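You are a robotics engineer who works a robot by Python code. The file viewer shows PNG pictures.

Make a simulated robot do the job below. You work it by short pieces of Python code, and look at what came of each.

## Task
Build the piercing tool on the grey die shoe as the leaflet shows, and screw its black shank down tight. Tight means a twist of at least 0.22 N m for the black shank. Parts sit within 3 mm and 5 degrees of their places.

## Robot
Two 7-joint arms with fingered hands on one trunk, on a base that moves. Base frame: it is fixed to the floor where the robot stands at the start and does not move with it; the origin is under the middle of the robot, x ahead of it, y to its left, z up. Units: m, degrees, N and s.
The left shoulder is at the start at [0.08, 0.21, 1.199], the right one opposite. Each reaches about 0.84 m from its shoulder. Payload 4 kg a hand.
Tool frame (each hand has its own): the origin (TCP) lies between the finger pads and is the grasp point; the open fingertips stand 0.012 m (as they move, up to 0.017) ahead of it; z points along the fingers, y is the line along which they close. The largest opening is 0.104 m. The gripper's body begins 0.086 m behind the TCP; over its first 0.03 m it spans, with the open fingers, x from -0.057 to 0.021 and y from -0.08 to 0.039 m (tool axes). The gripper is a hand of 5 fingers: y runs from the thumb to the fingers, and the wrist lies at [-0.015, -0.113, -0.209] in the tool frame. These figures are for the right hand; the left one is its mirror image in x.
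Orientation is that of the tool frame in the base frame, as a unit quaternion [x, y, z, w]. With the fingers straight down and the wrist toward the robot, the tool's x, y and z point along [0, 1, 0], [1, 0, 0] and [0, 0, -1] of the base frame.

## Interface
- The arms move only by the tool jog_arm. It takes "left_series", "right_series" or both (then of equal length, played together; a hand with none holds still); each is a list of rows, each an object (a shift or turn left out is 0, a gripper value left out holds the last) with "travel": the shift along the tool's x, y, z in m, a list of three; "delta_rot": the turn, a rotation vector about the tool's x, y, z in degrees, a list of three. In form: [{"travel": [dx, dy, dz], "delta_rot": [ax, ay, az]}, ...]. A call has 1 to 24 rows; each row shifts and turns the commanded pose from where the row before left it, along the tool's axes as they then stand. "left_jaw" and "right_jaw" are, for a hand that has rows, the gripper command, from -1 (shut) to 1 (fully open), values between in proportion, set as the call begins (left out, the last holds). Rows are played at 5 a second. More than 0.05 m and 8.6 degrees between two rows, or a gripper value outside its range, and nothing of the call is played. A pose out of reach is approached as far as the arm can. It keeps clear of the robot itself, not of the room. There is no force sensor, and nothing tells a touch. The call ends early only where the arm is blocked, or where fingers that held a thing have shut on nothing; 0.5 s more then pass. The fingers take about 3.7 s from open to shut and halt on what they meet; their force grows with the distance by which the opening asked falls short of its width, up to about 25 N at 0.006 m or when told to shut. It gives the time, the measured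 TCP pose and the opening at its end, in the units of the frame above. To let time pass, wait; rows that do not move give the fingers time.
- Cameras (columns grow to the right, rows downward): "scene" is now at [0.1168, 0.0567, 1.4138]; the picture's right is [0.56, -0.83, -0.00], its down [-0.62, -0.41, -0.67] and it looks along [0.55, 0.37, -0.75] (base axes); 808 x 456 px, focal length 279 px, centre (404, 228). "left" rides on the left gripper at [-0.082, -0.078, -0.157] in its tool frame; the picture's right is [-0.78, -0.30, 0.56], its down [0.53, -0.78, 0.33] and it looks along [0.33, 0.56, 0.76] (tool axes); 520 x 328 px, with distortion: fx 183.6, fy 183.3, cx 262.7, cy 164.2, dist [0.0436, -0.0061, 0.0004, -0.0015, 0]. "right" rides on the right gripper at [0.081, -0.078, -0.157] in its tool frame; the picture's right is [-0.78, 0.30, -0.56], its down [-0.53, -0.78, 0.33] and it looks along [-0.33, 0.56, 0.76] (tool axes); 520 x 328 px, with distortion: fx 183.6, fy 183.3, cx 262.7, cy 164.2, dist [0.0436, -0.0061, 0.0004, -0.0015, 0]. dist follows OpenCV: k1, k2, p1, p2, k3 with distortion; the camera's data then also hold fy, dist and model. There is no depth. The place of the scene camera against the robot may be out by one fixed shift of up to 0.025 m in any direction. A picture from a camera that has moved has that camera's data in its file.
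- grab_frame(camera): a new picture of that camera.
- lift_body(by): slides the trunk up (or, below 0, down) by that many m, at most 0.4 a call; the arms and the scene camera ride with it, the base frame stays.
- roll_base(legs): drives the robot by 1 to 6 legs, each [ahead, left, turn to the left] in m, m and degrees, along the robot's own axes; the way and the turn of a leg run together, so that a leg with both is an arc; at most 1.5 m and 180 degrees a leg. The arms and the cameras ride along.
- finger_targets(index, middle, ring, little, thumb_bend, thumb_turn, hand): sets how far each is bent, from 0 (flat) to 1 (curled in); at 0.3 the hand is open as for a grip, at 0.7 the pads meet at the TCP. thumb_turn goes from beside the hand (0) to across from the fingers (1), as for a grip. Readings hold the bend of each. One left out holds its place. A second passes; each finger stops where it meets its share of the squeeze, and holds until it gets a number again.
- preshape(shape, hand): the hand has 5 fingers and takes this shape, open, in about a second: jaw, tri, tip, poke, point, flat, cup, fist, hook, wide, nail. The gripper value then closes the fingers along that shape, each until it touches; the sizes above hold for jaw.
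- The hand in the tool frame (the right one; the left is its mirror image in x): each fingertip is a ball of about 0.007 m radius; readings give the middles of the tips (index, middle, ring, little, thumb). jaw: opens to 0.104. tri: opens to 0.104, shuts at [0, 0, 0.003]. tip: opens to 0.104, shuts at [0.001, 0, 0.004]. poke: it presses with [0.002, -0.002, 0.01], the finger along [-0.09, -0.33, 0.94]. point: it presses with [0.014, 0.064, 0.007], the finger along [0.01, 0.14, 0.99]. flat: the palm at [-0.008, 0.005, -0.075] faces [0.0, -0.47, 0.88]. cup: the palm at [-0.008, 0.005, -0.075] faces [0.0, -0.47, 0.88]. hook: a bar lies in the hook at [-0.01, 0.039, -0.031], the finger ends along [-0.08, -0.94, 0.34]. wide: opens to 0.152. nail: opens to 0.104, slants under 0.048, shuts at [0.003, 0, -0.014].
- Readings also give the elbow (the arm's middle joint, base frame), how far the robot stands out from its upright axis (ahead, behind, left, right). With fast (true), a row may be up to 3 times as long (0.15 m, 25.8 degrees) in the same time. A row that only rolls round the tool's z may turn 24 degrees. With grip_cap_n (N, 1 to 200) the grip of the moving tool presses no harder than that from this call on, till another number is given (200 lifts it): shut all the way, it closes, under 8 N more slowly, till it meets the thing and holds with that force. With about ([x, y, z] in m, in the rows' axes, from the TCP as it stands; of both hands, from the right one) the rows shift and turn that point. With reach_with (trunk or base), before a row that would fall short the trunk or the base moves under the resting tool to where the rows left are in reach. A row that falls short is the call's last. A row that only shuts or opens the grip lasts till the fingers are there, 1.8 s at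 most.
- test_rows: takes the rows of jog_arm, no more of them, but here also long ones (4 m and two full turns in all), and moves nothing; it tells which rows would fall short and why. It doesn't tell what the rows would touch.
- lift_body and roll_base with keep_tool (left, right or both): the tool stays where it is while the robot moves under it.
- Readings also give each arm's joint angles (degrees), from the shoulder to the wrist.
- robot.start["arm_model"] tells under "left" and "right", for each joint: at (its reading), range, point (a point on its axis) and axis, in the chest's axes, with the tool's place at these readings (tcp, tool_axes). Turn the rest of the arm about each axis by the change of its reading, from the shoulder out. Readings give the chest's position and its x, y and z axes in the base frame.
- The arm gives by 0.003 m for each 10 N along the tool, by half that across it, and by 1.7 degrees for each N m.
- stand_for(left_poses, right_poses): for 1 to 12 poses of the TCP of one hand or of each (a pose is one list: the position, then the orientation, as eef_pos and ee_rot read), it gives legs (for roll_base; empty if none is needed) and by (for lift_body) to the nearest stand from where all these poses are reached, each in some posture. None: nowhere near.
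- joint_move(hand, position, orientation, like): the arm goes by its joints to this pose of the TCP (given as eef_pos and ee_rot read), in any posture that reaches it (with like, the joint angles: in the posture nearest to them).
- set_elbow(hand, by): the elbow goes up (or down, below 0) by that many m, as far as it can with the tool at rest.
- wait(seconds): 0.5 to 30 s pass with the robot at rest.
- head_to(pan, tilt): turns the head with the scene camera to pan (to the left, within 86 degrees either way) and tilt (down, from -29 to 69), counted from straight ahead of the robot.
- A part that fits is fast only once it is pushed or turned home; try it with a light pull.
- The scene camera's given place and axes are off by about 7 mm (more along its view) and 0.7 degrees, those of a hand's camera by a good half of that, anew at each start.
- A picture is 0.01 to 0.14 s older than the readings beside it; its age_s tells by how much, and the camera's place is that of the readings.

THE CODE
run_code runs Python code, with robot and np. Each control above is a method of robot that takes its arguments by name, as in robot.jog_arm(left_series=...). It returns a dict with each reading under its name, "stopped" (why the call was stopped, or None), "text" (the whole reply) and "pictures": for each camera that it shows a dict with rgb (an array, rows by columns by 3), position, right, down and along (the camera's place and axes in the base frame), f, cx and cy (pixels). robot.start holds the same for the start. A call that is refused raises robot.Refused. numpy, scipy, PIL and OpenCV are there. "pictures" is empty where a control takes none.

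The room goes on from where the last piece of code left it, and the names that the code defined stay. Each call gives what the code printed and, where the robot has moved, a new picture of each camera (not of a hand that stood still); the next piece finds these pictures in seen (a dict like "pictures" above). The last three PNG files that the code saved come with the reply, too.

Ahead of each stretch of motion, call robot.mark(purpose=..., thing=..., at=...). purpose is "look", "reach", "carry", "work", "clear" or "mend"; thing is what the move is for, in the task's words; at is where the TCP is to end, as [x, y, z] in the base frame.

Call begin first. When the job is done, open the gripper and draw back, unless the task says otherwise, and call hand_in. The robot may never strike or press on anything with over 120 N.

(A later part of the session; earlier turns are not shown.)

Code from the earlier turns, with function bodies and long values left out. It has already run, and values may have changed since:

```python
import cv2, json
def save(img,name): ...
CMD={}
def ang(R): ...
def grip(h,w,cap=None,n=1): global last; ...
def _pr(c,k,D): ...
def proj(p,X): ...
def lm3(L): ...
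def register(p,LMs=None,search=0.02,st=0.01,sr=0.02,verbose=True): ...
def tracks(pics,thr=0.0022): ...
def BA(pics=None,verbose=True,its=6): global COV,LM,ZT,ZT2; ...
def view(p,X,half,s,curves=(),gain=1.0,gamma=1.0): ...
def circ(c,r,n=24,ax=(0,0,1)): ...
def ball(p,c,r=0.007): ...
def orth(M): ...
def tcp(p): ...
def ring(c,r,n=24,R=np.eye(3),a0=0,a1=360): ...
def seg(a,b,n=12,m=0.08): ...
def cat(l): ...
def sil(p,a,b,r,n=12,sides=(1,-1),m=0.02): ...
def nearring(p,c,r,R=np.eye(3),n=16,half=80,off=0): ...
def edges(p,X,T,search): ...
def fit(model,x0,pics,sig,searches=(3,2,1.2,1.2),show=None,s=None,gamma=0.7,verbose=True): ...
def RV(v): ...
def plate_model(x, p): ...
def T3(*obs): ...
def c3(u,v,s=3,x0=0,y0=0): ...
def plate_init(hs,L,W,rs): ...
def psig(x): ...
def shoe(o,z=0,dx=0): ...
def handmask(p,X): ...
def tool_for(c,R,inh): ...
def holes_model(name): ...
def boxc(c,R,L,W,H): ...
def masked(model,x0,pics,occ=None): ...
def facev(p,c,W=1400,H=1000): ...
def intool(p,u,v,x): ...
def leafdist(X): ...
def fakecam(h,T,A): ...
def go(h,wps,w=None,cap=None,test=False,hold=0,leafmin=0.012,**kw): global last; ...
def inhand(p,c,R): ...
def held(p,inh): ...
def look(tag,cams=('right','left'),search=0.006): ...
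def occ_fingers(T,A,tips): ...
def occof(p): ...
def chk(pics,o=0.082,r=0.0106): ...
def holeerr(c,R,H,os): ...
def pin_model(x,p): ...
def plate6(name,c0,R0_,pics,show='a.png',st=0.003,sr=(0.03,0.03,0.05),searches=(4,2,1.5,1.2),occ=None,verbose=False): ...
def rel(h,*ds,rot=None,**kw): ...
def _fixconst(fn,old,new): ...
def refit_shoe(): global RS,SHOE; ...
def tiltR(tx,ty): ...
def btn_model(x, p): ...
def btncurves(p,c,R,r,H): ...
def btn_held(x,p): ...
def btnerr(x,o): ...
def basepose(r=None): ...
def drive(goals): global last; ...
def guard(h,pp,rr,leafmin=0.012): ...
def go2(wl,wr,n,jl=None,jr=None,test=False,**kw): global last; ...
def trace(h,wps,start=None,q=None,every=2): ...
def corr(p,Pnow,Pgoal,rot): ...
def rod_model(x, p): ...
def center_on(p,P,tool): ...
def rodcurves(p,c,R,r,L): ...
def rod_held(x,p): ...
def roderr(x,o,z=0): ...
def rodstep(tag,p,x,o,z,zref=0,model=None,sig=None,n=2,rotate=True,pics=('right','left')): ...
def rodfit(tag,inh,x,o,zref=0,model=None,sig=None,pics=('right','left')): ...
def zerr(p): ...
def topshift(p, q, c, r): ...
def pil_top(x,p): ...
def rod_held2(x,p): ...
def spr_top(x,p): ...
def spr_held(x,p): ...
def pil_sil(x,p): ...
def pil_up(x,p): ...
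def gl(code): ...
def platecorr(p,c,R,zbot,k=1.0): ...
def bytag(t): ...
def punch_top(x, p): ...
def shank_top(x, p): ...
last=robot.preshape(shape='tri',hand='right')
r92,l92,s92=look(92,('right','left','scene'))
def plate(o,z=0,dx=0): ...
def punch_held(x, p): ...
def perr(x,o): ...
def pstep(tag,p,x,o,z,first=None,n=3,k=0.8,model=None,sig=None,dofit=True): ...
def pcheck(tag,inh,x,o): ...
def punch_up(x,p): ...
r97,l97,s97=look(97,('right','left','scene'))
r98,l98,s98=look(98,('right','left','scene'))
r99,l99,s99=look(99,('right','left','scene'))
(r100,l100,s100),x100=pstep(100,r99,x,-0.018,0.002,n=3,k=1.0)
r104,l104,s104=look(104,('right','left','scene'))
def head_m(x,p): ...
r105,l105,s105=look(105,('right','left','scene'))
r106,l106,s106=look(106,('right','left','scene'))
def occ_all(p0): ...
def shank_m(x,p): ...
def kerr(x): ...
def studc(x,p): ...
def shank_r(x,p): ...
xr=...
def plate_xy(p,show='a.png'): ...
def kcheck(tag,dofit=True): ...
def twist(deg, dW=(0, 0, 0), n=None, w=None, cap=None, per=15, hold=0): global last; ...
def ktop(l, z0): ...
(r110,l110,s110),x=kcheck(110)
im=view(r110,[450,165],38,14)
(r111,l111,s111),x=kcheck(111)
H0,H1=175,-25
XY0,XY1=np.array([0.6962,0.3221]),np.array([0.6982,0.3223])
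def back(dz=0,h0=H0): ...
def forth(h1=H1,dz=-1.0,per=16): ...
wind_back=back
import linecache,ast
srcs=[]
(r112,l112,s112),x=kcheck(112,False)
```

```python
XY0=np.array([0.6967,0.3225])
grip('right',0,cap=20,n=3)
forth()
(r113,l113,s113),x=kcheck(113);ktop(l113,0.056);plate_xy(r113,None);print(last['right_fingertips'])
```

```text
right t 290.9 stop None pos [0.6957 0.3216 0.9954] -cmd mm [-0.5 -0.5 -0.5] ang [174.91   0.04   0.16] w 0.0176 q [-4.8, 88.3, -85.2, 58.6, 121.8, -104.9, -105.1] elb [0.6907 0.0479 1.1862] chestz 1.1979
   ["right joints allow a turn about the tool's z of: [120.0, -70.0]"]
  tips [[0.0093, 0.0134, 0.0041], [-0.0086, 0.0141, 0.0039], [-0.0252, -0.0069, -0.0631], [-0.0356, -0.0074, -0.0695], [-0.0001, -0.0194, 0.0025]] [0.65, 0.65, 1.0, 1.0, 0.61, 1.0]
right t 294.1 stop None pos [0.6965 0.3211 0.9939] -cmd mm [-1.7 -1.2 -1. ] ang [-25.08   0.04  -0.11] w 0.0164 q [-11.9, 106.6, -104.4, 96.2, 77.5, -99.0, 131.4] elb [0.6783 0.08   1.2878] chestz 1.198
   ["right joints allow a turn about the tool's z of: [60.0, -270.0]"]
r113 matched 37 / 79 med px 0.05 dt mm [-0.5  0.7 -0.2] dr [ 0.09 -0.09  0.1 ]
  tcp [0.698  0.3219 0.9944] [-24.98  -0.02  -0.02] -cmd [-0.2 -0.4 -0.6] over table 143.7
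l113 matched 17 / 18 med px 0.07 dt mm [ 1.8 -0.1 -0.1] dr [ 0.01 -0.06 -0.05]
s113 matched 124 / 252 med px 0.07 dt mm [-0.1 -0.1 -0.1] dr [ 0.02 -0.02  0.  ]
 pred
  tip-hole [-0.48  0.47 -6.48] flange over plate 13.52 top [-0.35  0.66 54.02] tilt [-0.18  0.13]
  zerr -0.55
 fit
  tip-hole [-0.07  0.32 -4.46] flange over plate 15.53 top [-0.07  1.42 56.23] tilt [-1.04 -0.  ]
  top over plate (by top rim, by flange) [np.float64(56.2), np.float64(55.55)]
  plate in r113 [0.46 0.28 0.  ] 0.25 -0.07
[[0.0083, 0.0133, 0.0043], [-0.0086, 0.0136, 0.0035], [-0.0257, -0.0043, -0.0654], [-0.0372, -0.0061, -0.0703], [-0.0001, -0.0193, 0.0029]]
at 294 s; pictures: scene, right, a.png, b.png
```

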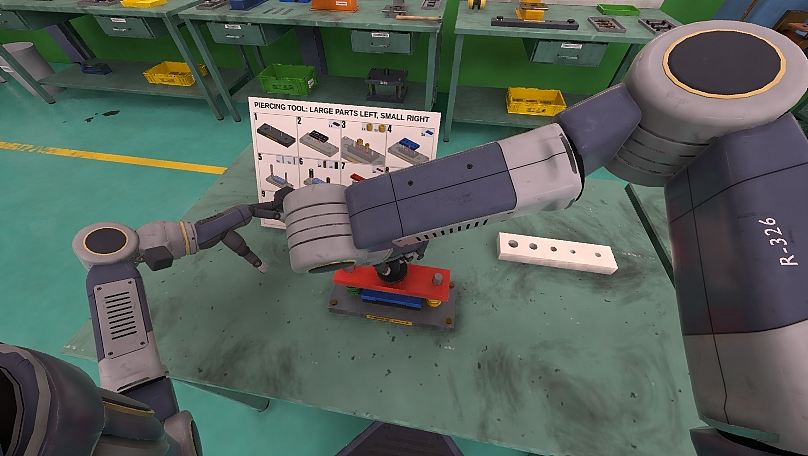

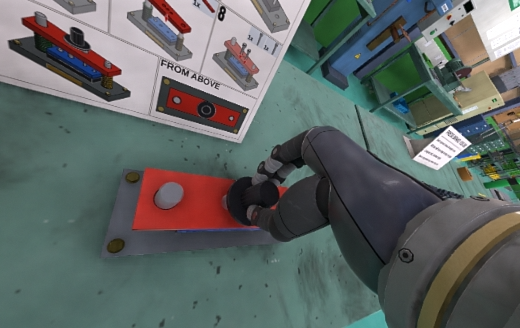

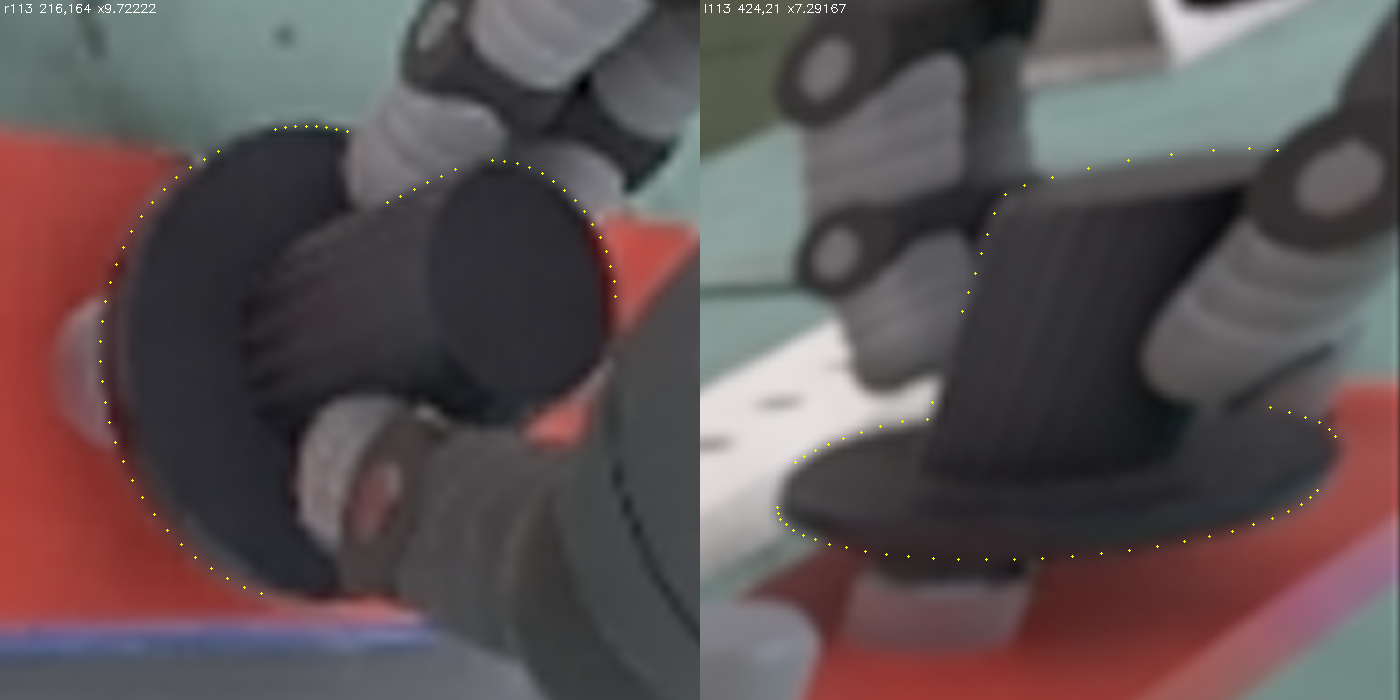

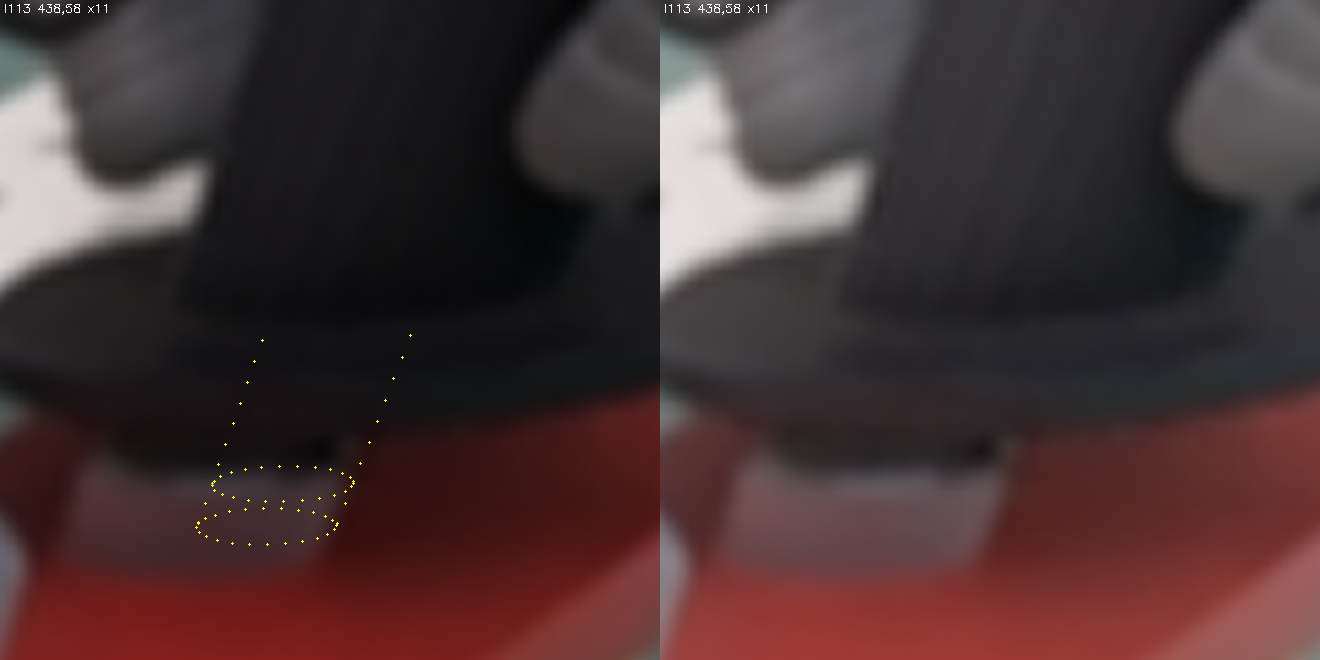

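```python
XY1=np.array([0.6980,0.3221])
KH=[56.2];tagn=114
def stroke(cap=20,h1=H1,dz=-1.1):
    global tagn
    grip('right',0.038,n=1)
    wind_back()
    grip('right',0,cap=cap,n=2)
    forth(h1,dz)
    ps,x=kcheck(tagn);tagn+=1;o=ktop(ps[1],KH[-1]/1000-0.0008);plate_xy(ps[0],None);print(last['right_fingertips']);KH.append(float(o[0]));return ps
for i in range(3):
    ps=stroke()
    if KH[-2]-KH[-1]<0.6: break
print(KH)
```

```text
right t 295.6 stop None pos [0.6964 0.3216 0.9944] -cmd mm [-1.8 -0.7 -0.5] ang [-24.92  -0.09   0.21] w 0.0392 q [-11.9, 106.6, -104.3, 96.0, 77.6, -99.1, 131.1] elb [0.6788 0.0804 1.2874] chestz 1.198
   ["right joints allow a turn about the tool's z of: [60.0, -270.0]"]
  tips [[0.0082, 0.0263, 0.0037], [-0.0093, 0.0268, 0.004], [-0.0255, -0.0068, -0.0573], [-0.0366, -0.0076, -0.0622], [-0.0007, -0.0274, 0.0025]] [0.55, 0.55, 0.96, 0.97, 0.55, 1.0]
right t 298.4 stop None pos [0.6959 0.3212 0.9955] -cmd mm [-0.8 -1.3  0.6] ang [175.14   0.25   0.03] w 0.0388 q [-4.8, 88.9, -86.6, 58.6, 122.6, -104.1, -105.8] elb [0.6956 0.0493 1.1958] chestz 1.1981
   ["right joints allow a turn about the tool's z of: [100.0, -70.0]"]
right t 300.4 stop None pos [0.6958 0.3227 0.9946] -cmd mm [-0.9  0.2 -0.3] ang [175.14   0.04   0.16] w 0.0188 q [-4.9, 88.9, -86.6, 58.4, 122.7, -104.2, -105.9] elb [0.695  0.0472 1.193 ] chestz 1.1981
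   ["right joints allow a turn about the tool's z of: [100.0, -70.0]"]
  tips [[0.0092, 0.015, 0.0037], [-0.0093, 0.0149, 0.0035], [-0.0253, -0.007, -0.0624], [-0.0361, -0.0068, -0.0684], [0.0002, -0.0188, 0.0035]] [0.64, 0.64, 1.0, 1.0, 0.62, 1.0]
right t 303.7 stop None pos [0.6967 0.3207 0.9934] -cmd mm [-1.3 -1.4 -0.4] ang [-25.24   0.04  -0.11] w 0.0185 q [-12.4, 107.9, -106.0, 96.1, 78.8, -97.5, 131.8] elb [0.6786 0.0855 1.2974] chestz 1.1981
   ["right joints allow a turn about the tool's z of: [60.0, -270.0]"]
r114 matched 40 / 73 med px 0.07 dt mm [-0.1 -0.   0.5] dr [0.01 0.   0.08]
  tcp [0.6979 0.3223 0.9936] [-25.2    0.01  -0.01] -cmd [-0.1  0.2 -0.2] over table 143.0
l114 matched 16 / 17 med px 0.07 dt mm [ 1.8 -0.1 -0.3] dr [ 0.01 -0.06 -0.06]
s114 matched 132 / 260 med px 0.07 dt mm [-0.1  0.1 -0.1] dr [ 0.01 -0.02  0.  ]
 pred
  tip-hole [-0.62  0.82 -7.22] flange over plate 12.78 top [-0.48  0.97 53.28] tilt [-0.14  0.14]
  zerr -0.19
 fit
  tip-hole [ 0.02  0.37 -5.3 ] flange over plate 14.7 top [-0.06  0.99 55.45] tilt [-0.59 -0.07]
  top over plate (by top rim, by flange) [np.float64(55.47), np.float64(54.79)]
  plate in r114 [ 0.38 -0.09  0.  ] 0.06 -0.06
[[0.009, 0.0139, 0.0037], [-0.0079, 0.0153, 0.0027], [-0.0249, -0.0045, -0.0656], [-0.0365, -0.0057, -0.0712], [-0.0014, -0.0187, 0.0032]]
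right t 305.2 stop None pos [0.6982 0.3223 0.9924] -cmd mm [ 0.2  0.2 -1.4] ang [-24.92   0.21   0.09] w 0.0383 q [-12.4, 107.9, -106.0, 96.1, 78.7, -97.3, 131.7] elb [0.6749 0.086  1.2979] chestz 1.1981
   ["right joints allow a turn about the tool's z of: [60.0, -270.0]"]
  tips [[0.0088, 0.0257, 0.0038], [-0.0076, 0.0257, 0.0041], [-0.025, -0.0074, -0.057], [-0.0353, -0.0082, -0.0629], [0.0005, -0.0269, 0.0024]] [0.56, 0.56, 0.96, 0.97, 0.55, 1.0]
right t 308.1 stop None pos [0.6967 0.3216 0.9939] -cmd mm [ 0.  -0.9  0.1] ang [175.07  -0.16   0.04] w 0.0388 q [-5.1, 88.6, -86.1, 58.2, 122.2, -104.6, -105.7] elb [0.6941 0.046  1.1923] chestz 1.1977
   ["right joints allow a turn about the tool's z of: [120.0, -70.0]"]
right t 309.8 stop None pos [0.6968 0.3221 0.9944] -cmd mm [ 0.1 -0.4  0.6] ang [174.81  -0.1   -0.06] w 0.0186 q [-5.1, 88.6, -86.2, 58.3, 122.1, -104.4, -105.5] elb [0.6941 0.046  1.1923] chestz 1.1977
   ["right joints allow a turn about the tool's z of: [120.0, -70.0]"]
  tips [[0.0094, 0.0155, 0.0042], [-0.0094, 0.0137, 0.0035], [-0.0238, -0.0073, -0.0625], [-0.036, -0.0078, -0.0675], [-0.0002, -0.0185, 0.0032]] [0.63, 0.65, 1.0, 1.0, 0.61, 1.0]
right t 313.0 stop None pos [0.697  0.3197 0.9917] -cmd mm [-1.  -2.4 -1. ] ang [-24.67   0.03  -0.36] w 0.0175 q [-11.9, 106.2, -104.7, 96.5, 76.7, -98.8, 131.6] elb [0.6773 0.0817 1.2887] chestz 1.1992
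   ["right joints allow a turn about the tool's z of: [60.0, -270.0]"]
r115 matched 39 / 82 med px 0.05 dt mm [-0.7  0.   0.4] dr [-0.04  0.03  0.06]
  tcp [0.6981 0.3213 0.9929] [-24.69  -0.01  -0.36] -cmd [ 0.1 -0.8  0.2] over table 142.2
l115 matched 16 / 17 med px 0.07 dt mm [ 1.7 -0.  -0.2] dr [ 0.   -0.06 -0.05]
s115 matched 120 / 248 med px 0.06 dt mm [-0.1  0.2 -0. ] dr [-0.   -0.01 -0.  ]
 pred
  tip-hole [-0.08 -0.11 -7.98] flange over plate 12.02 top [-0.32  0.07 52.52] tilt [-0.17 -0.22]
  zerr 0.15
 fit
  tip-hole [ 0.59 -0.04 -5.91] flange over plate 14.08 top [ 0.4   1.17 54.6 ] tilt [-1.14 -0.19]
  top over plate (by top rim, by flange) [np.float64(54.78), np.float64(53.91)]
  plate in r115 [0.6  0.11 0.  ] -0.1 -0.1
[[0.0097, 0.0145, 0.0038], [-0.009, 0.015, 0.0046], [-0.0249, -0.0037, -0.0658], [-0.037, -0.0059, -0.0689], [-0.0013, -0.0191, 0.0019]]
right t 314.5 stop None pos [0.6971 0.3215 0.9919] -cmd mm [-0.9 -0.6 -0.8] ang [-24.76  -0.15   0.06] w 0.0381 q [-11.9, 106.1, -104.6, 96.3, 76.9, -98.9, 131.5] elb [0.6765 0.0819 1.2887] chestz 1.1991
   ["right joints allow a turn about the tool's z of: [60.0, -270.0]"]
  tips [[0.009, 0.0246, 0.0027], [-0.0086, 0.0258, 0.0038], [-0.0249, -0.0076, -0.0562], [-0.0354, -0.0097, -0.0634], [-0.0003, -0.0284, 0.0026]] [0.56, 0.56, 0.95, 0.97, 0.55, 1.0]
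right t 317.6 stop None pos [0.697  0.322  0.9927] -cmd mm [ 0.3 -0.5 -0. ] ang [175.23   0.23   0.28] w 0.0381 q [-5.0, 90.1, -88.7, 57.9, 124.7, -103.6, -107.0] elb [0.6912 0.05   1.1976] chestz 1.1974
   ["right joints allow a turn about the tool's z of: [100.0, -70.0]"]
right t 319.3 stop None pos [0.6968 0.3221 0.9925] -cmd mm [ 0.1 -0.4 -0.2] ang [175.23   0.07   0.32] w 0.0174 q [-5.1, 90.0, -88.7, 57.8, 124.7, -103.5, -106.9] elb [0.6912 0.05   1.1976] chestz 1.1975
   ["right joints allow a turn about the tool's z of: [100.0, -70.0]"]
  tips [[0.0095, 0.0151, 0.0043], [-0.0087, 0.0147, 0.0039], [-0.0238, -0.007, -0.062], [-0.0347, -0.0077, -0.0668], [-0.0007, -0.0174, 0.0031]] [0.63, 0.64, 0.99, 1.0, 0.62, 1.0]
right t 322.6 stop None pos [0.6976 0.322  0.992 ] -cmd mm [-0.4 -0.1  0.4] ang [-24.6   -0.17  -0.19] w 0.0164 q [-12.1, 106.5, -105.2, 96.4, 77.1, -98.4, 131.5] elb [0.6769 0.0842 1.2878] chestz 1.2005
   ["right joints allow a turn about the tool's z of: [60.0, -270.0]"]
r116 matched 38 / 77 med px 0.06 dt mm [-0.1  0.9 -0.1] dr [ 0.08  0.03 -0.01]
  tcp [0.698  0.3218 0.9917] [-24.59  -0.2   -0.26] -cmd [-0.  -0.3  0.1] over table 141.0
l116 matched 16 / 17 med px 0.07 dt mm [ 1.8 -0.2 -0.3] dr [ 0.   -0.06 -0.05]
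s116 matched 122 / 244 med px 0.06 dt mm [ 0.1  0.  -0. ] dr [ 0.01 -0.01 -0.  ]
 pred
  tip-hole [-0.3   0.13 -9.14] flange over plate 10.86 top [-0.43  0.52 51.36] tilt [-0.36 -0.12]
  zerr 0.1
 fit
  tip-hole [ 0.61 -0.   -6.82] flange over plate 13.18 top [ 0.69  1.17 53.75] tilt [-1.11  0.07]
  top over plate (by top rim, by flange) [np.float64(53.92), np.float64(51.74)]
  plate in r116 [ 0.67 -0.18  0.  ] -0.04 0.13
[[0.0086, 0.015, 0.004], [-0.0087, 0.0147, 0.0039], [-0.0248, -0.0039, -0.0654], [-0.0374, -0.0062, -0.0705], [-0.0007, -0.0174, 0.0031]]
[56.2, 55.47, 54.78, 53.92]
at 323 s; pictures: scene, a.png, b.png
```

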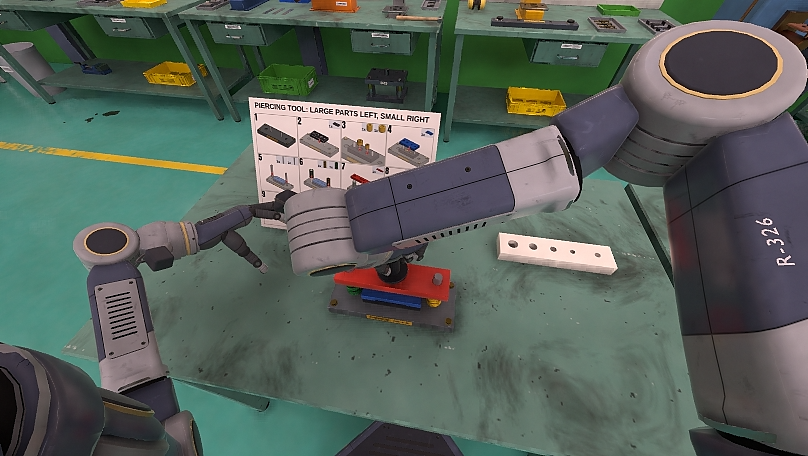

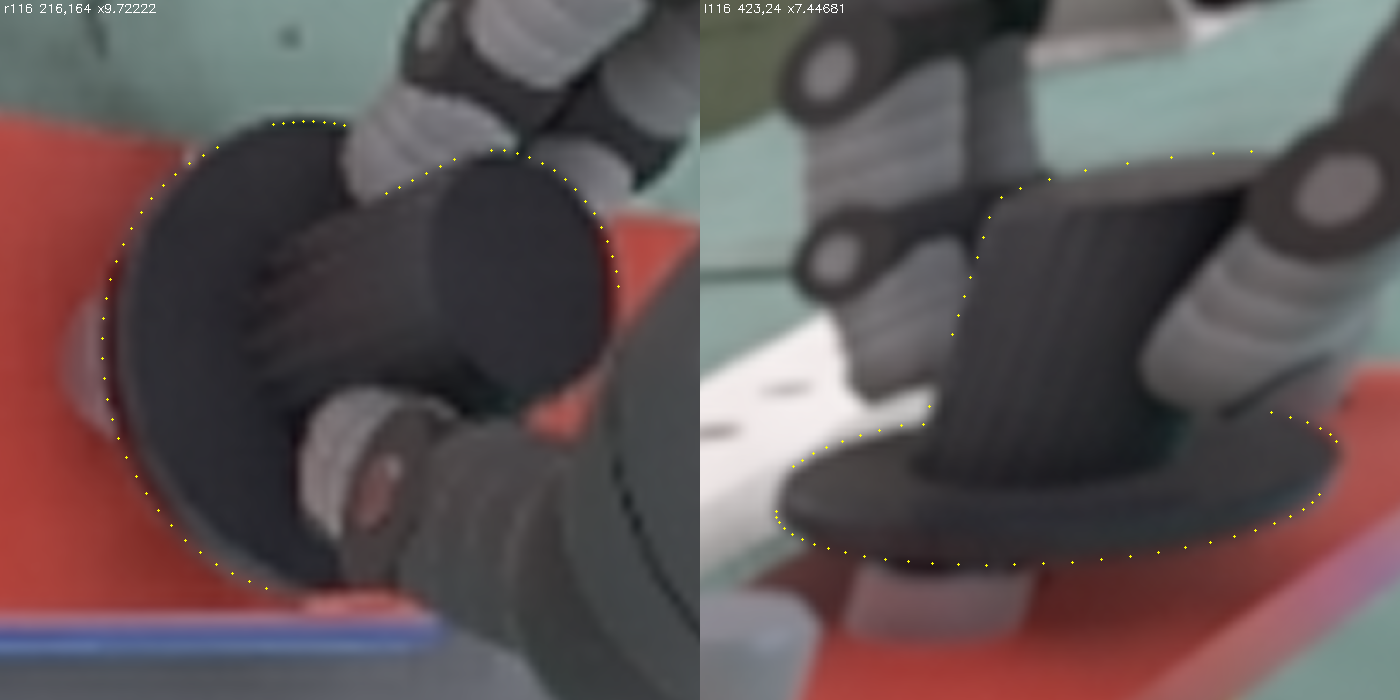

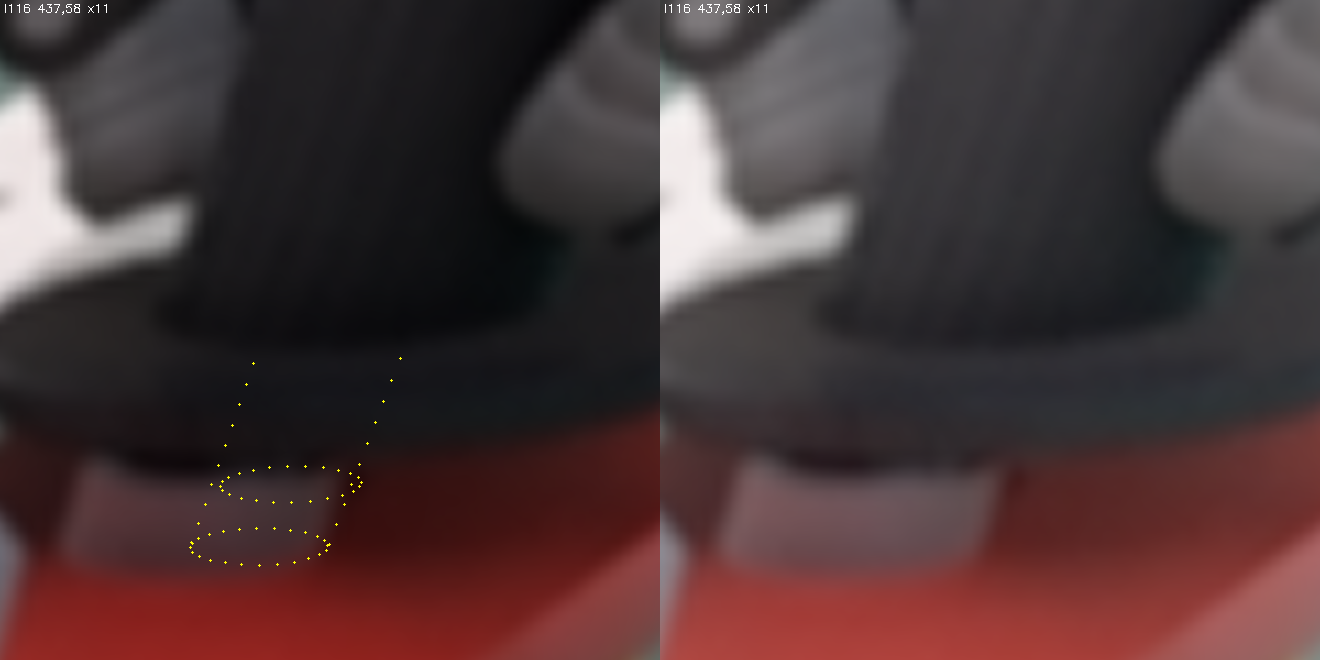

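```python
XY1=np.array([0.6977,0.3221])
for i in range(3):
    ps=stroke(dz=-0.8)
    if KH[-2]-KH[-1]<0.55 or ang(tcp(ps[0])[1])[0]>H1+0.8: break
print(KH)
```

```text
right t 324.1 stop None pos [0.6982 0.321  0.9907] -cmd mm [ 0.2 -1.1 -0.9] ang [-24.43  -0.26   0.02] w 0.0383 q [-12.0, 106.5, -105.2, 96.4, 77.1, -98.3, 131.3] elb [0.6768 0.0831 1.2878] chestz 1.2005
   ["right joints allow a turn about the tool's z of: [60.0, -270.0]"]
  tips [[0.0082, 0.0256, 0.0046], [-0.0088, 0.0267, 0.004], [-0.0249, -0.0078, -0.0574], [-0.036, -0.0084, -0.0619], [0.0003, -0.0264, 0.0026]] [0.55, 0.55, 0.96, 0.96, 0.55, 1.0]
right t 327.2 stop None pos [0.697  0.3225 0.9908] -cmd mm [ 0.3  0.  -0.8] ang [175.39   0.     0.  ] w 0.0383 q [-5.2, 88.8, -87.3, 57.8, 122.9, -104.1, -106.6] elb [0.6946 0.0448 1.193 ] chestz 1.1993
   ["right joints allow a turn about the tool's z of: [100.0, -70.0]"]
right t 328.9 stop None pos [0.6967 0.3225 0.9903] -cmd mm [-0.   0.  -1.3] ang [175.23  -0.06   0.1 ] w 0.0179 q [-5.2, 88.8, -87.4, 57.8, 122.8, -104.0, -106.5] elb [0.6936 0.0494 1.1929] chestz 1.1993
   ["right joints allow a turn about the tool's z of: [100.0, -70.0]"]
  tips [[0.0101, 0.015, 0.0036], [-0.0075, 0.0151, 0.0036], [-0.0237, -0.0065, -0.0618], [-0.0362, -0.0085, -0.0674], [-0.0002, -0.0185, 0.0031]] [0.63, 0.64, 1.0, 1.0, 0.61, 1.0]
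right t 332.2 stop None pos [0.697  0.3219 0.9895] -cmd mm [-0.7 -0.2 -1.3] ang [-24.43   0.24  -0.27] w 0.0162 q [-12.0, 107.2, -105.9, 96.8, 77.5, -97.2, 131.9] elb [0.6778 0.0826 1.2928] chestz 1.1998
   ["right joints allow a turn about the tool's z of: [60.0, -270.0]"]
r117 matched 37 / 70 med px 0.07 dt mm [-0.3  0.8 -0.3] dr [ 0.02 -0.    0.1 ]
  tcp [0.6979 0.3218 0.9901] [-24.35   0.17  -0.35] -cmd [ 0.2 -0.3 -0.8] over table 139.4
l117 matched 16 / 19 med px 0.08 dt mm [ 1.8 -0.1 -0.4] dr [ 0.01 -0.06 -0.07]
s117 matched 127 / 267 med px 0.07 dt mm [ 0.  -0.  -0.1] dr [ 0.01 -0.01 -0.  ]
 pred
  tip-hole [ -0.3    0.46 -10.79] flange over plate 9.21 top [-0.52  0.45 49.71] tilt [ 0.01 -0.21]
  zerr -0.76
 fit
  tip-hole [ 0.52 -0.11 -7.7 ] flange over plate 12.29 top [ 0.42  1.46 52.76] tilt [-1.49 -0.1 ]
  top over plate (by top rim, by flange) [np.float64(53.02), np.float64(51.88)]
  plate in r117 [0.67 0.26 0.  ] -0.13 -0.01
[[0.0086, 0.0151, 0.0044], [-0.0103, 0.0141, 0.0027], [-0.0246, -0.0033, -0.0657], [-0.0371, -0.0058, -0.0714], [-0.0002, -0.0185, 0.0031]]
right t 333.7 stop None pos [0.6968 0.3227 0.9892] -cmd mm [-0.9  0.6 -1.6] ang [-24.92   0.     0.  ] w 0.0388 q [-12.3, 106.9, -105.9, 96.2, 77.7, -97.7, 131.9] elb [0.6727 0.0815 1.292 ] chestz 1.199
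   ["right joints allow a turn about the tool's z of: [60.0, -270.0]"]
  tips [[0.0099, 0.0265, 0.0047], [-0.0093, 0.0262, 0.004], [-0.0246, -0.0076, -0.0569], [-0.0351, -0.0081, -0.0622], [-0.0003, -0.0266, 0.0026]] [0.55, 0.56, 0.96, 0.96, 0.55, 1.0]
right t 336.6 stop None pos [0.6975 0.322  0.99  ] -cmd mm [ 0.8 -0.5 -0.8] ang [175.39   0.     0.  ] w 0.0388 q [-5.2, 88.1, -86.9, 58.1, 121.9, -103.9, -106.5] elb [0.6931 0.0472 1.1901] chestz 1.2015
   ["right joints allow a turn about the tool's z of: [110.0, -70.0]"]
right t 338.5 stop None pos [0.698  0.3219 0.9888] -cmd mm [ 1.3 -0.6 -2. ] ang [175.23  -0.06   0.1 ] w 0.0185 q [-5.2, 88.0, -86.9, 58.0, 121.9, -104.0, -106.6] elb [0.6928 0.048  1.1872] chestz 1.2015
   ["right joints allow a turn about the tool's z of: [110.0, -70.0]"]
  tips [[0.0084, 0.0158, 0.0042], [-0.0092, 0.0147, 0.0041], [-0.025, -0.0071, -0.0612], [-0.0357, -0.0076, -0.0682], [-0.0006, -0.0182, 0.0035]] [0.63, 0.64, 1.0, 1.0, 0.62, 1.0]
right t 341.7 stop None pos [0.6966 0.322  0.9874] -cmd mm [-1.1 -0.1 -2.6] ang [-24.6    0.15  -0.06] w 0.0181 q [-11.3, 104.9, -103.7, 96.7, 75.4, -99.3, 131.2] elb [0.6811 0.0804 1.2792] chestz 1.1994
   ["right joints allow a turn about the tool's z of: [60.0, -270.0]"]
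r118 matched 33 / 74 med px 0.06 dt mm [0.2 1.3 0.7] dr [-0.06 -0.04  0.09]
  tcp [0.6982 0.3221 0.989 ] [-24.36   0.2   -0.05] -cmd [ 0.5 -0.  -1.1] over table 138.3
l118 matched 17 / 19 med px 0.06 dt mm [ 1.7 -0.1 -0.2] dr [ 0.01 -0.07 -0.07]
s118 matched 121 / 247 med px 0.07 dt mm [-0.1  0.1 -0.1] dr [ 0.   -0.02  0.  ]
 pred
  tip-hole [ -0.24   0.77 -11.88] flange over plate 8.12 top [-0.14  0.73 48.62] tilt [0.04 0.09]
  zerr -1.05
 fit
  tip-hole [ 0.61  0.03 -8.53] flange over plate 11.47 top [ 1.61  1.09 52.31] tilt [-1.    0.94]
  top over plate (by top rim, by flange) [np.float64(52.44), np.float64(50.94)]
  plate in r118 [ 0.91 -0.16  0.  ] -0.45 0.17
[[0.0084, 0.0158, 0.0042], [-0.0091, 0.0147, 0.0034], [-0.0247, -0.0045, -0.0646], [-0.0375, -0.0045, -0.071], [0.0008, -0.0172, 0.0015]]
right t 343.2 stop None pos [0.6969 0.3219 0.9878] -cmd mm [-0.8 -0.2 -2.2] ang [-24.6    0.11   0.04] w 0.0388 q [-11.4, 104.9, -103.7, 96.6, 75.5, -99.4, 131.1] elb [0.6791 0.0779 1.2826] chestz 1.1995
   ["right joints allow a turn about the tool's z of: [60.0, -270.0]"]
  tips [[0.009, 0.0264, 0.0046], [-0.0094, 0.0267, 0.0039], [-0.0244, -0.0063, -0.0568], [-0.0369, -0.0081, -0.0634], [-0.0001, -0.0273, 0.0024]] [0.55, 0.56, 0.96, 0.98, 0.55, 1.0]
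right t 346.3 stop None pos [0.6965 0.3216 0.9871] -cmd mm [-0.2 -0.9 -2.9] ang [175.3    0.06  -0.1 ] w 0.0388 q [-5.0, 88.2, -87.6, 58.0, 122.3, -103.5, -107.1] elb [0.6943 0.0461 1.1908] chestz 1.2025
   ["right joints allow a turn about the tool's z of: [100.0, -70.0]"]
right t 348.0 stop None pos [0.6977 0.321  0.9872] -cmd mm [ 1.  -1.5 -2.8] ang [175.3    0.06  -0.1 ] w 0.0185 q [-5.0, 88.2, -87.6, 58.0, 122.3, -103.5, -107.0] elb [0.6943 0.0461 1.1908] chestz 1.2025
   ["right joints allow a turn about the tool's z of: [100.0, -70.0]"]
  tips [[0.0089, 0.0155, 0.0037], [-0.0101, 0.0154, 0.0041], [-0.0246, -0.0066, -0.0617], [-0.0353, -0.0078, -0.0676], [-0.0012, -0.0182, 0.0017]] [0.64, 0.64, 0.99, 1.0, 0.62, 1.0]
right t 351.3 stop None pos [0.6983 0.3148 0.9871] -cmd mm [ 0.6 -7.3 -2.1] ang [-24.59  -0.44  -0.43] w 0.0106 q [-11.5, 106.2, -105.6, 97.2, 76.5, -98.3, 131.8] elb [0.68   0.0803 1.2882] chestz 1.199
   ["right joints allow a turn about the tool's z of: [60.0, -270.0]"]
r119 matched 35 / 70 med px 0.06 dt mm [-0.6 -0.1  0.1] dr [-0.03  0.09  0.02]
  tcp [0.6978 0.3144 0.9874] [-24.48  -0.45  -0.43] -cmd [ 0.1 -7.7 -1.8] over table 136.7
l119 matched 16 / 18 med px 0.07 dt mm [ 1.3 -0.3  0.4] dr [-0.04 -0.04 -0.02]
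s119 matched 121 / 261 med px 0.05 dt mm [ 0.1 -0.1 -0. ] dr [0.01 0.   0.  ]
 pred
  tip-hole [ -0.4   -7.46 -13.48] flange over plate 6.52 top [-0.69 -6.82 47.02] tilt [-0.61 -0.28]
  zerr -1.85
 fit
  tip-hole [ -2.73  -5.15 -12.29] flange over plate 7.7 top [-1.01 -4.55 48.39] tilt [-0.57  1.63]
  top over plate (by top rim, by flange) [np.float64(52.31), np.float64(52.04)]
  plate in r119 [2.07 0.21 0.  ] -0.1 0.16
[[0.0092, 0.0177, 0.0051], [-0.0099, 0.0027, -0.0004], [-0.0249, -0.0037, -0.0657], [-0.0366, -0.0051, -0.0708], [-0.0074, -0.0106, 0.0015]]
[56.2, 55.47, 54.78, 53.92, 53.02, 52.44, 52.31]
at 351 s; pictures: scene, right, a.png, b.png
```

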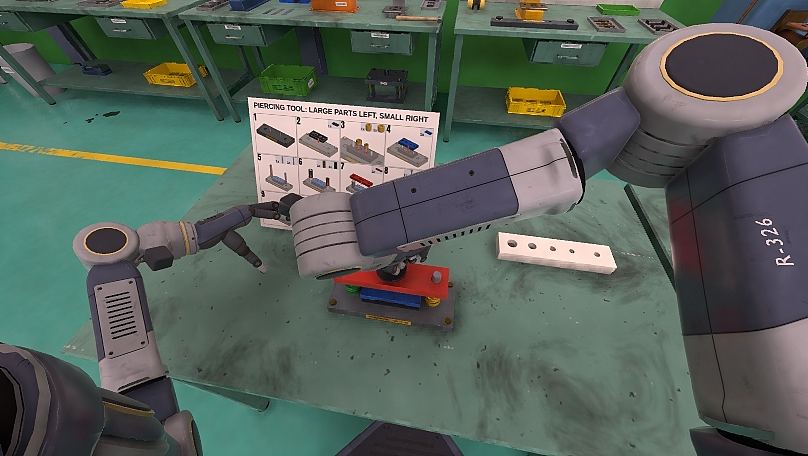

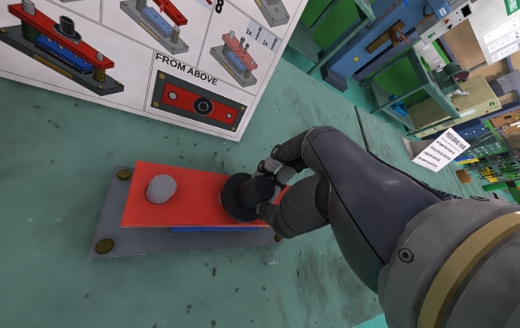

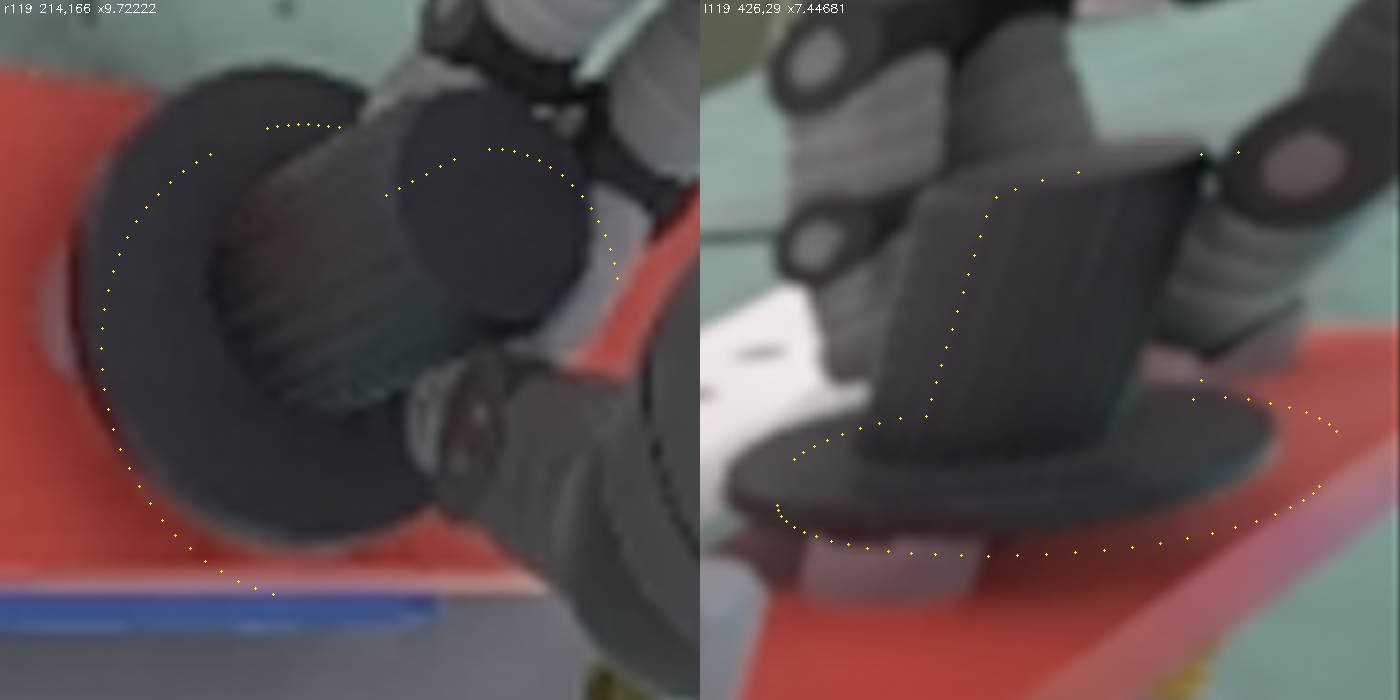

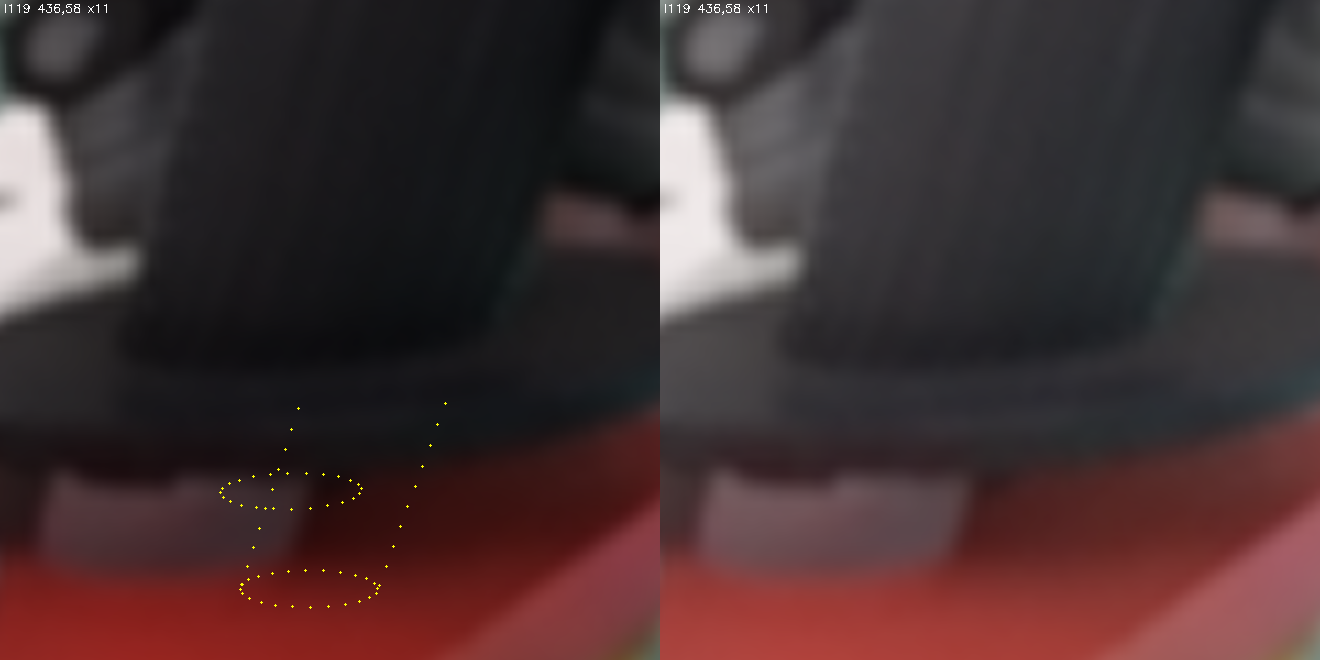

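```python
grip('right',0.042,n=2)
(r120,l120,s120)=look(120,('right','left','scene'));tagn=121
ktop(l120,0.052);plate_xy(r120,'c.png')
x0=np.r_[plate(0,0.052),0,0,0.0129,0.0357,0.0276,0.0048]
x=fit(masked(shank_r,x0,[r120,l120],lambda q,X:occ_all(r120)(q,X)&(q['cam']!='right')),x0,[r120,l120],[.001,.001,.002,.004,.004,.0002,.0003,.0002,.0003],searches=(2.5,1.5,1.2),show='a.png');kerr(x)
cv_=[ring(plate(0.018,0.010),0.0088)[0],ring(plate(0.018,0.0),0.0088)[0]]
save(np.hstack([view(l120,plate(0,0.015),34,11,cv_,gamma=0.6),view(r120,plate(0.018,0.008),17,22,cv_,gamma=0.6)]),'b.png')
```

```text
right t 352.8 stop None pos [0.6978 0.3218 0.9887] -cmd mm [ 0.1 -0.3 -0.5] ang [-24.6   -0.11  -0.04] w 0.0417 q [-12.0, 106.0, -105.3, 96.3, 76.8, -98.1, 131.5] elb [0.6776 0.0823 1.2852] chestz 1.1987
   ["right joints allow a turn about the tool's z of: [60.0, -270.0]"]
  tips [[0.0097, 0.0281, 0.004], [-0.0093, 0.0281, 0.0037], [-0.0253, -0.0075, -0.0554], [-0.0364, -0.0077, -0.0622], [0.0, -0.0288, 0.003]] [0.54, 0.54, 0.95, 0.96, 0.55, 1.0]
r120 matched 34 / 70 med px 0.08 dt mm [0.3 0.3 0.9] dr [-0.13  0.06  0.07]
  tcp [0.6986 0.3222 0.9879] [-24.55  -0.1   -0.  ] -cmd [ 0.9  0.1 -1.3] over table 137.3
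l120 matched 17 / 19 med px 0.06 dt mm [ 1.  -1.1  0.4] dr [-0.04 -0.04 -0.06]
s120 matched 123 / 258 med px 0.07 dt mm [-0.1  0.  -0.1] dr [ 0.01 -0.02 -0.01]
  top over plate (by top rim, by flange) [np.float64(52.26), np.float64(50.44)]
  plate in r120 [ 1.49 -0.03  0.  ] 0.3 0.15
 x [ 700.37  322.78 1005.57  -21.22    6.62   13.2    36.93   27.65    3.68] 
 sd [0.12 0.24 0.14 8.37 5.17 0.08 0.33 0.16 0.48] med px [0.17, 0.18]
  tip-hole [ 2.25 -0.   -8.55] flange over plate 11.44 top [ 2.65  1.29 52.04] tilt [-1.22  0.38]
at 353 s; pictures: scene, right, c.png, a.png, b.png
```

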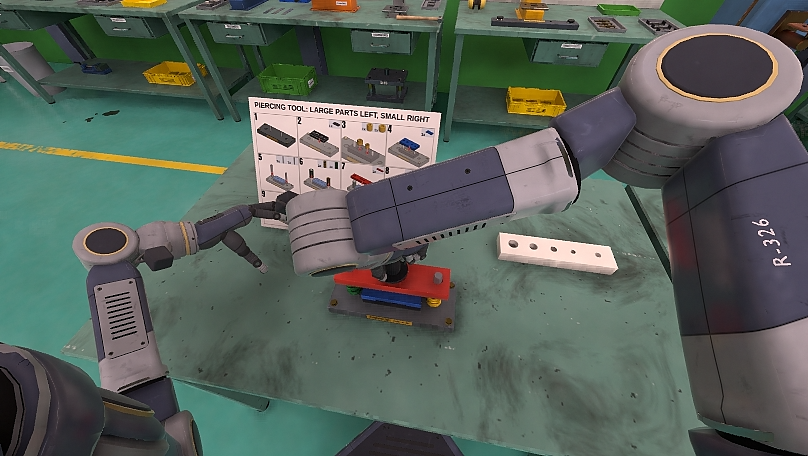

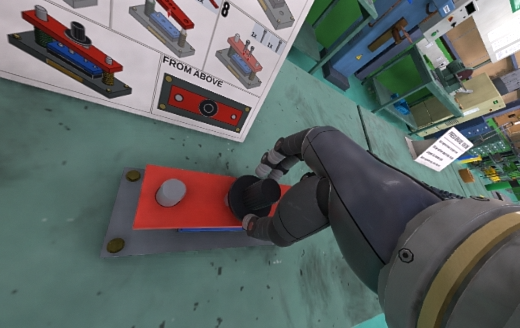

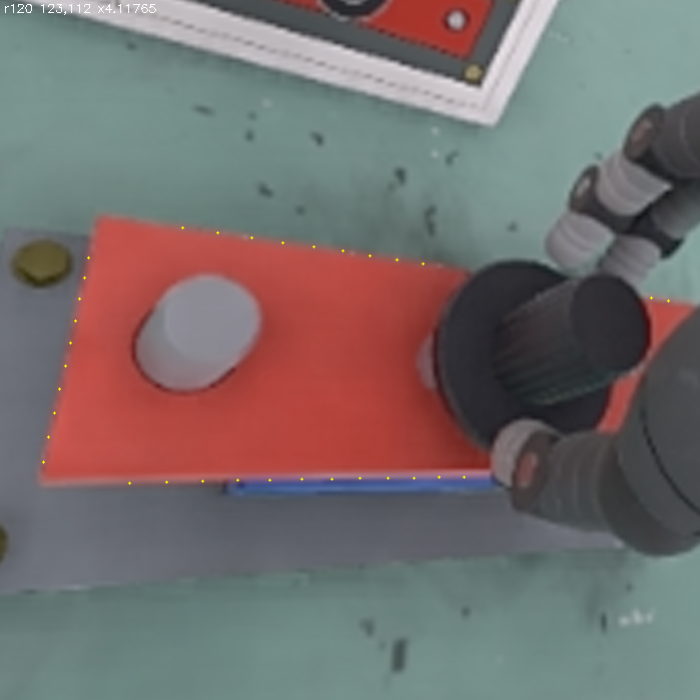

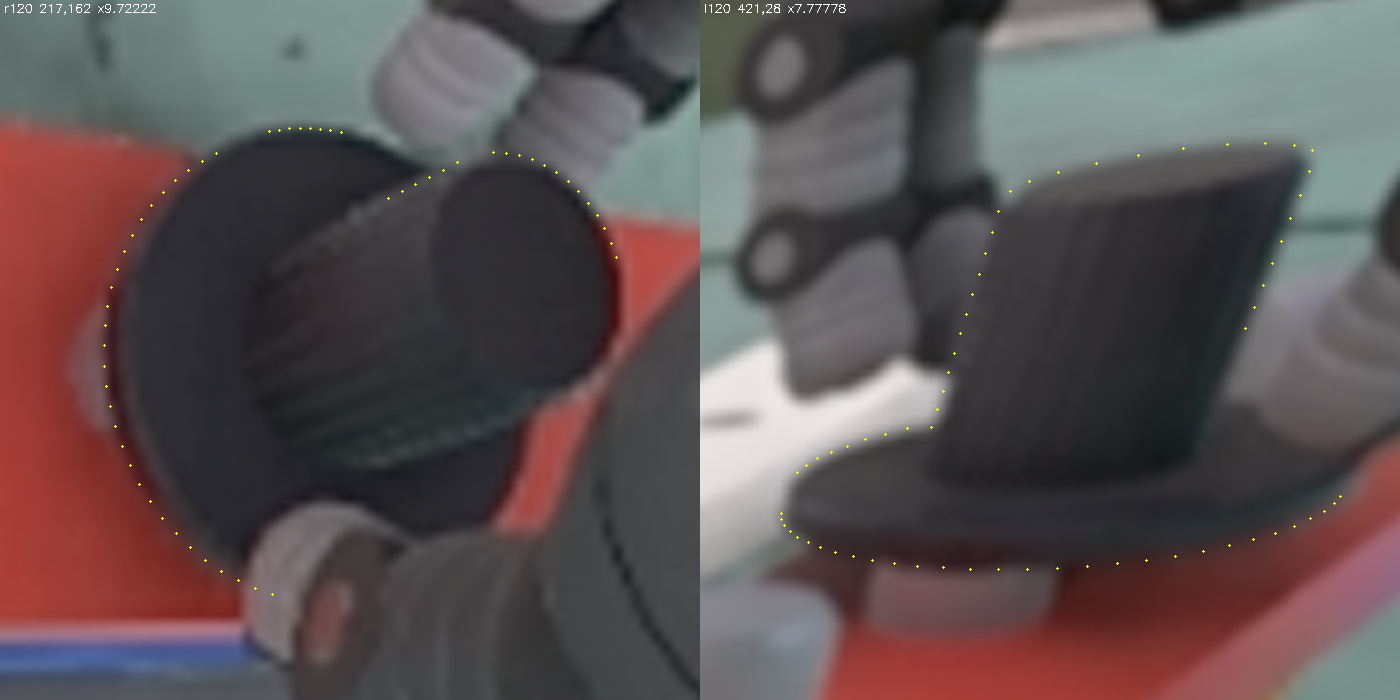

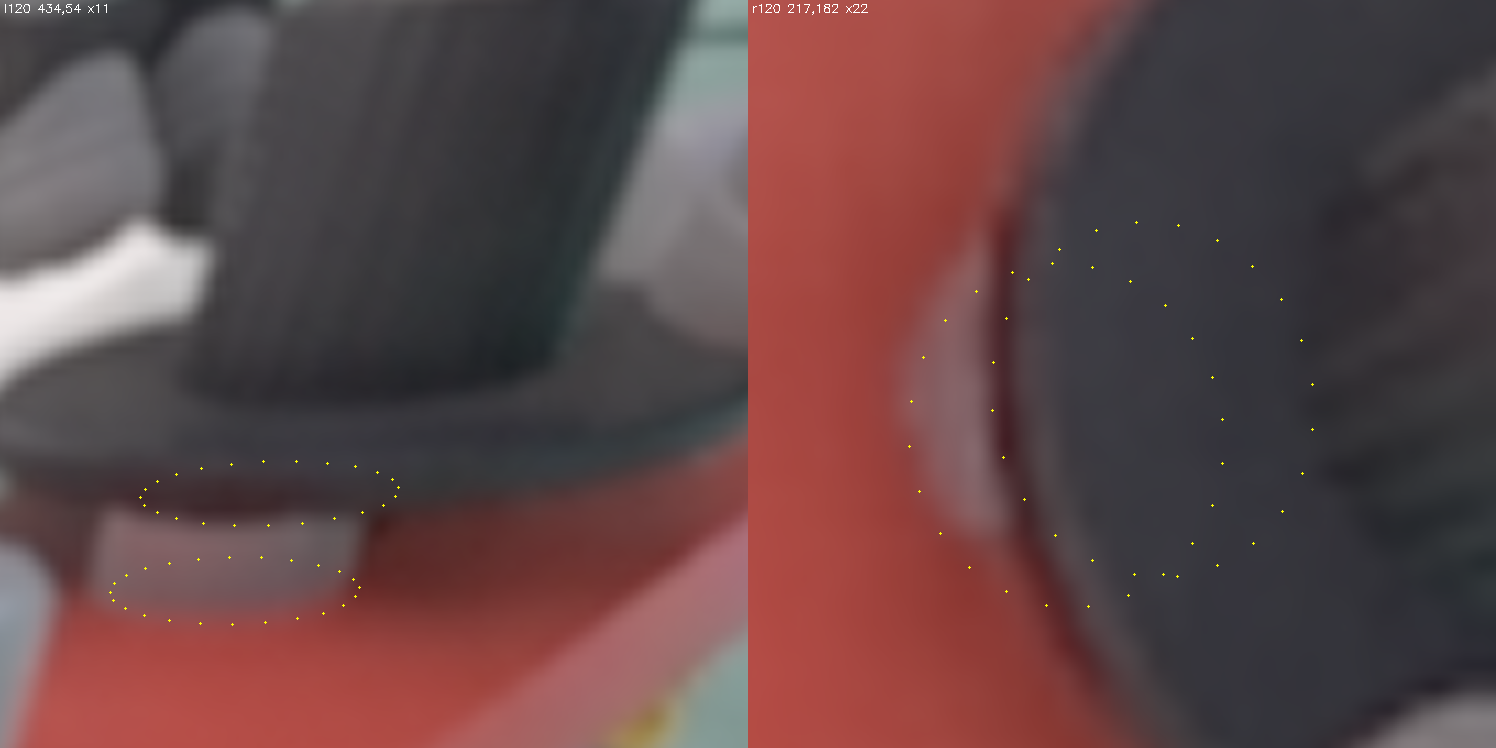

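```python
hs=[(0.8635,0.069,0.0108),(0.8625,0.0245,0.0088),(0.862,-0.021,0.0064)]
ps=[r97,r98,r104,r105,r99,r100,s106,l104]
for h in hs:
    xx=fit(head_m,[h[0],h[1],0.878,h[2]],ps,[.002,.002,.002,.001],searches=(2.5,1.5,1.2),verbose=False);print(np.round(xx*1000,2))
# top disc of the shank (whole ring) on the rack and now
def topdisc(x,p): return nearring(p,x[:3],x[3],np.eye(3),20,80,180)
ps=[r104,bytag('r59'),bytag('r7'),bytag('r4'),bytag('r48'),r92,l99,l100]
xx=fit(topdisc,np.r_[xr[:3],0.0129],ps,[.001,.001,.002,.0003],searches=(2,1.5,1.2),show='a.png');print(np.round(xx*1000,2))
ims=[view(p,proj(l120,plate(0,0.018))[0],(46,24),8,gamma=0.55) for p in (bytag('l116'),bytag('l117'),bytag('l118'),l120)]
save(np.vstack([np.hstack(ims[:2]),np.hstack(ims[2:])]),'b.png')
```

```text
[864.05  68.74 878.66  11.28]
[863.41  23.67 878.67   9.28]
[862.76 -21.33 878.6    7.  ]
 x [ 860.87 -117.15  920.71   12.12] 
 sd [0.11 0.11 0.1  0.1 ] med px [0.07, 0.1, 0.22, 0.07, 0.11, 0.09, 0.32, 0.27]
[ 860.87 -117.15  920.71   12.12]
at 353 s; pictures: a.png, b.png
```

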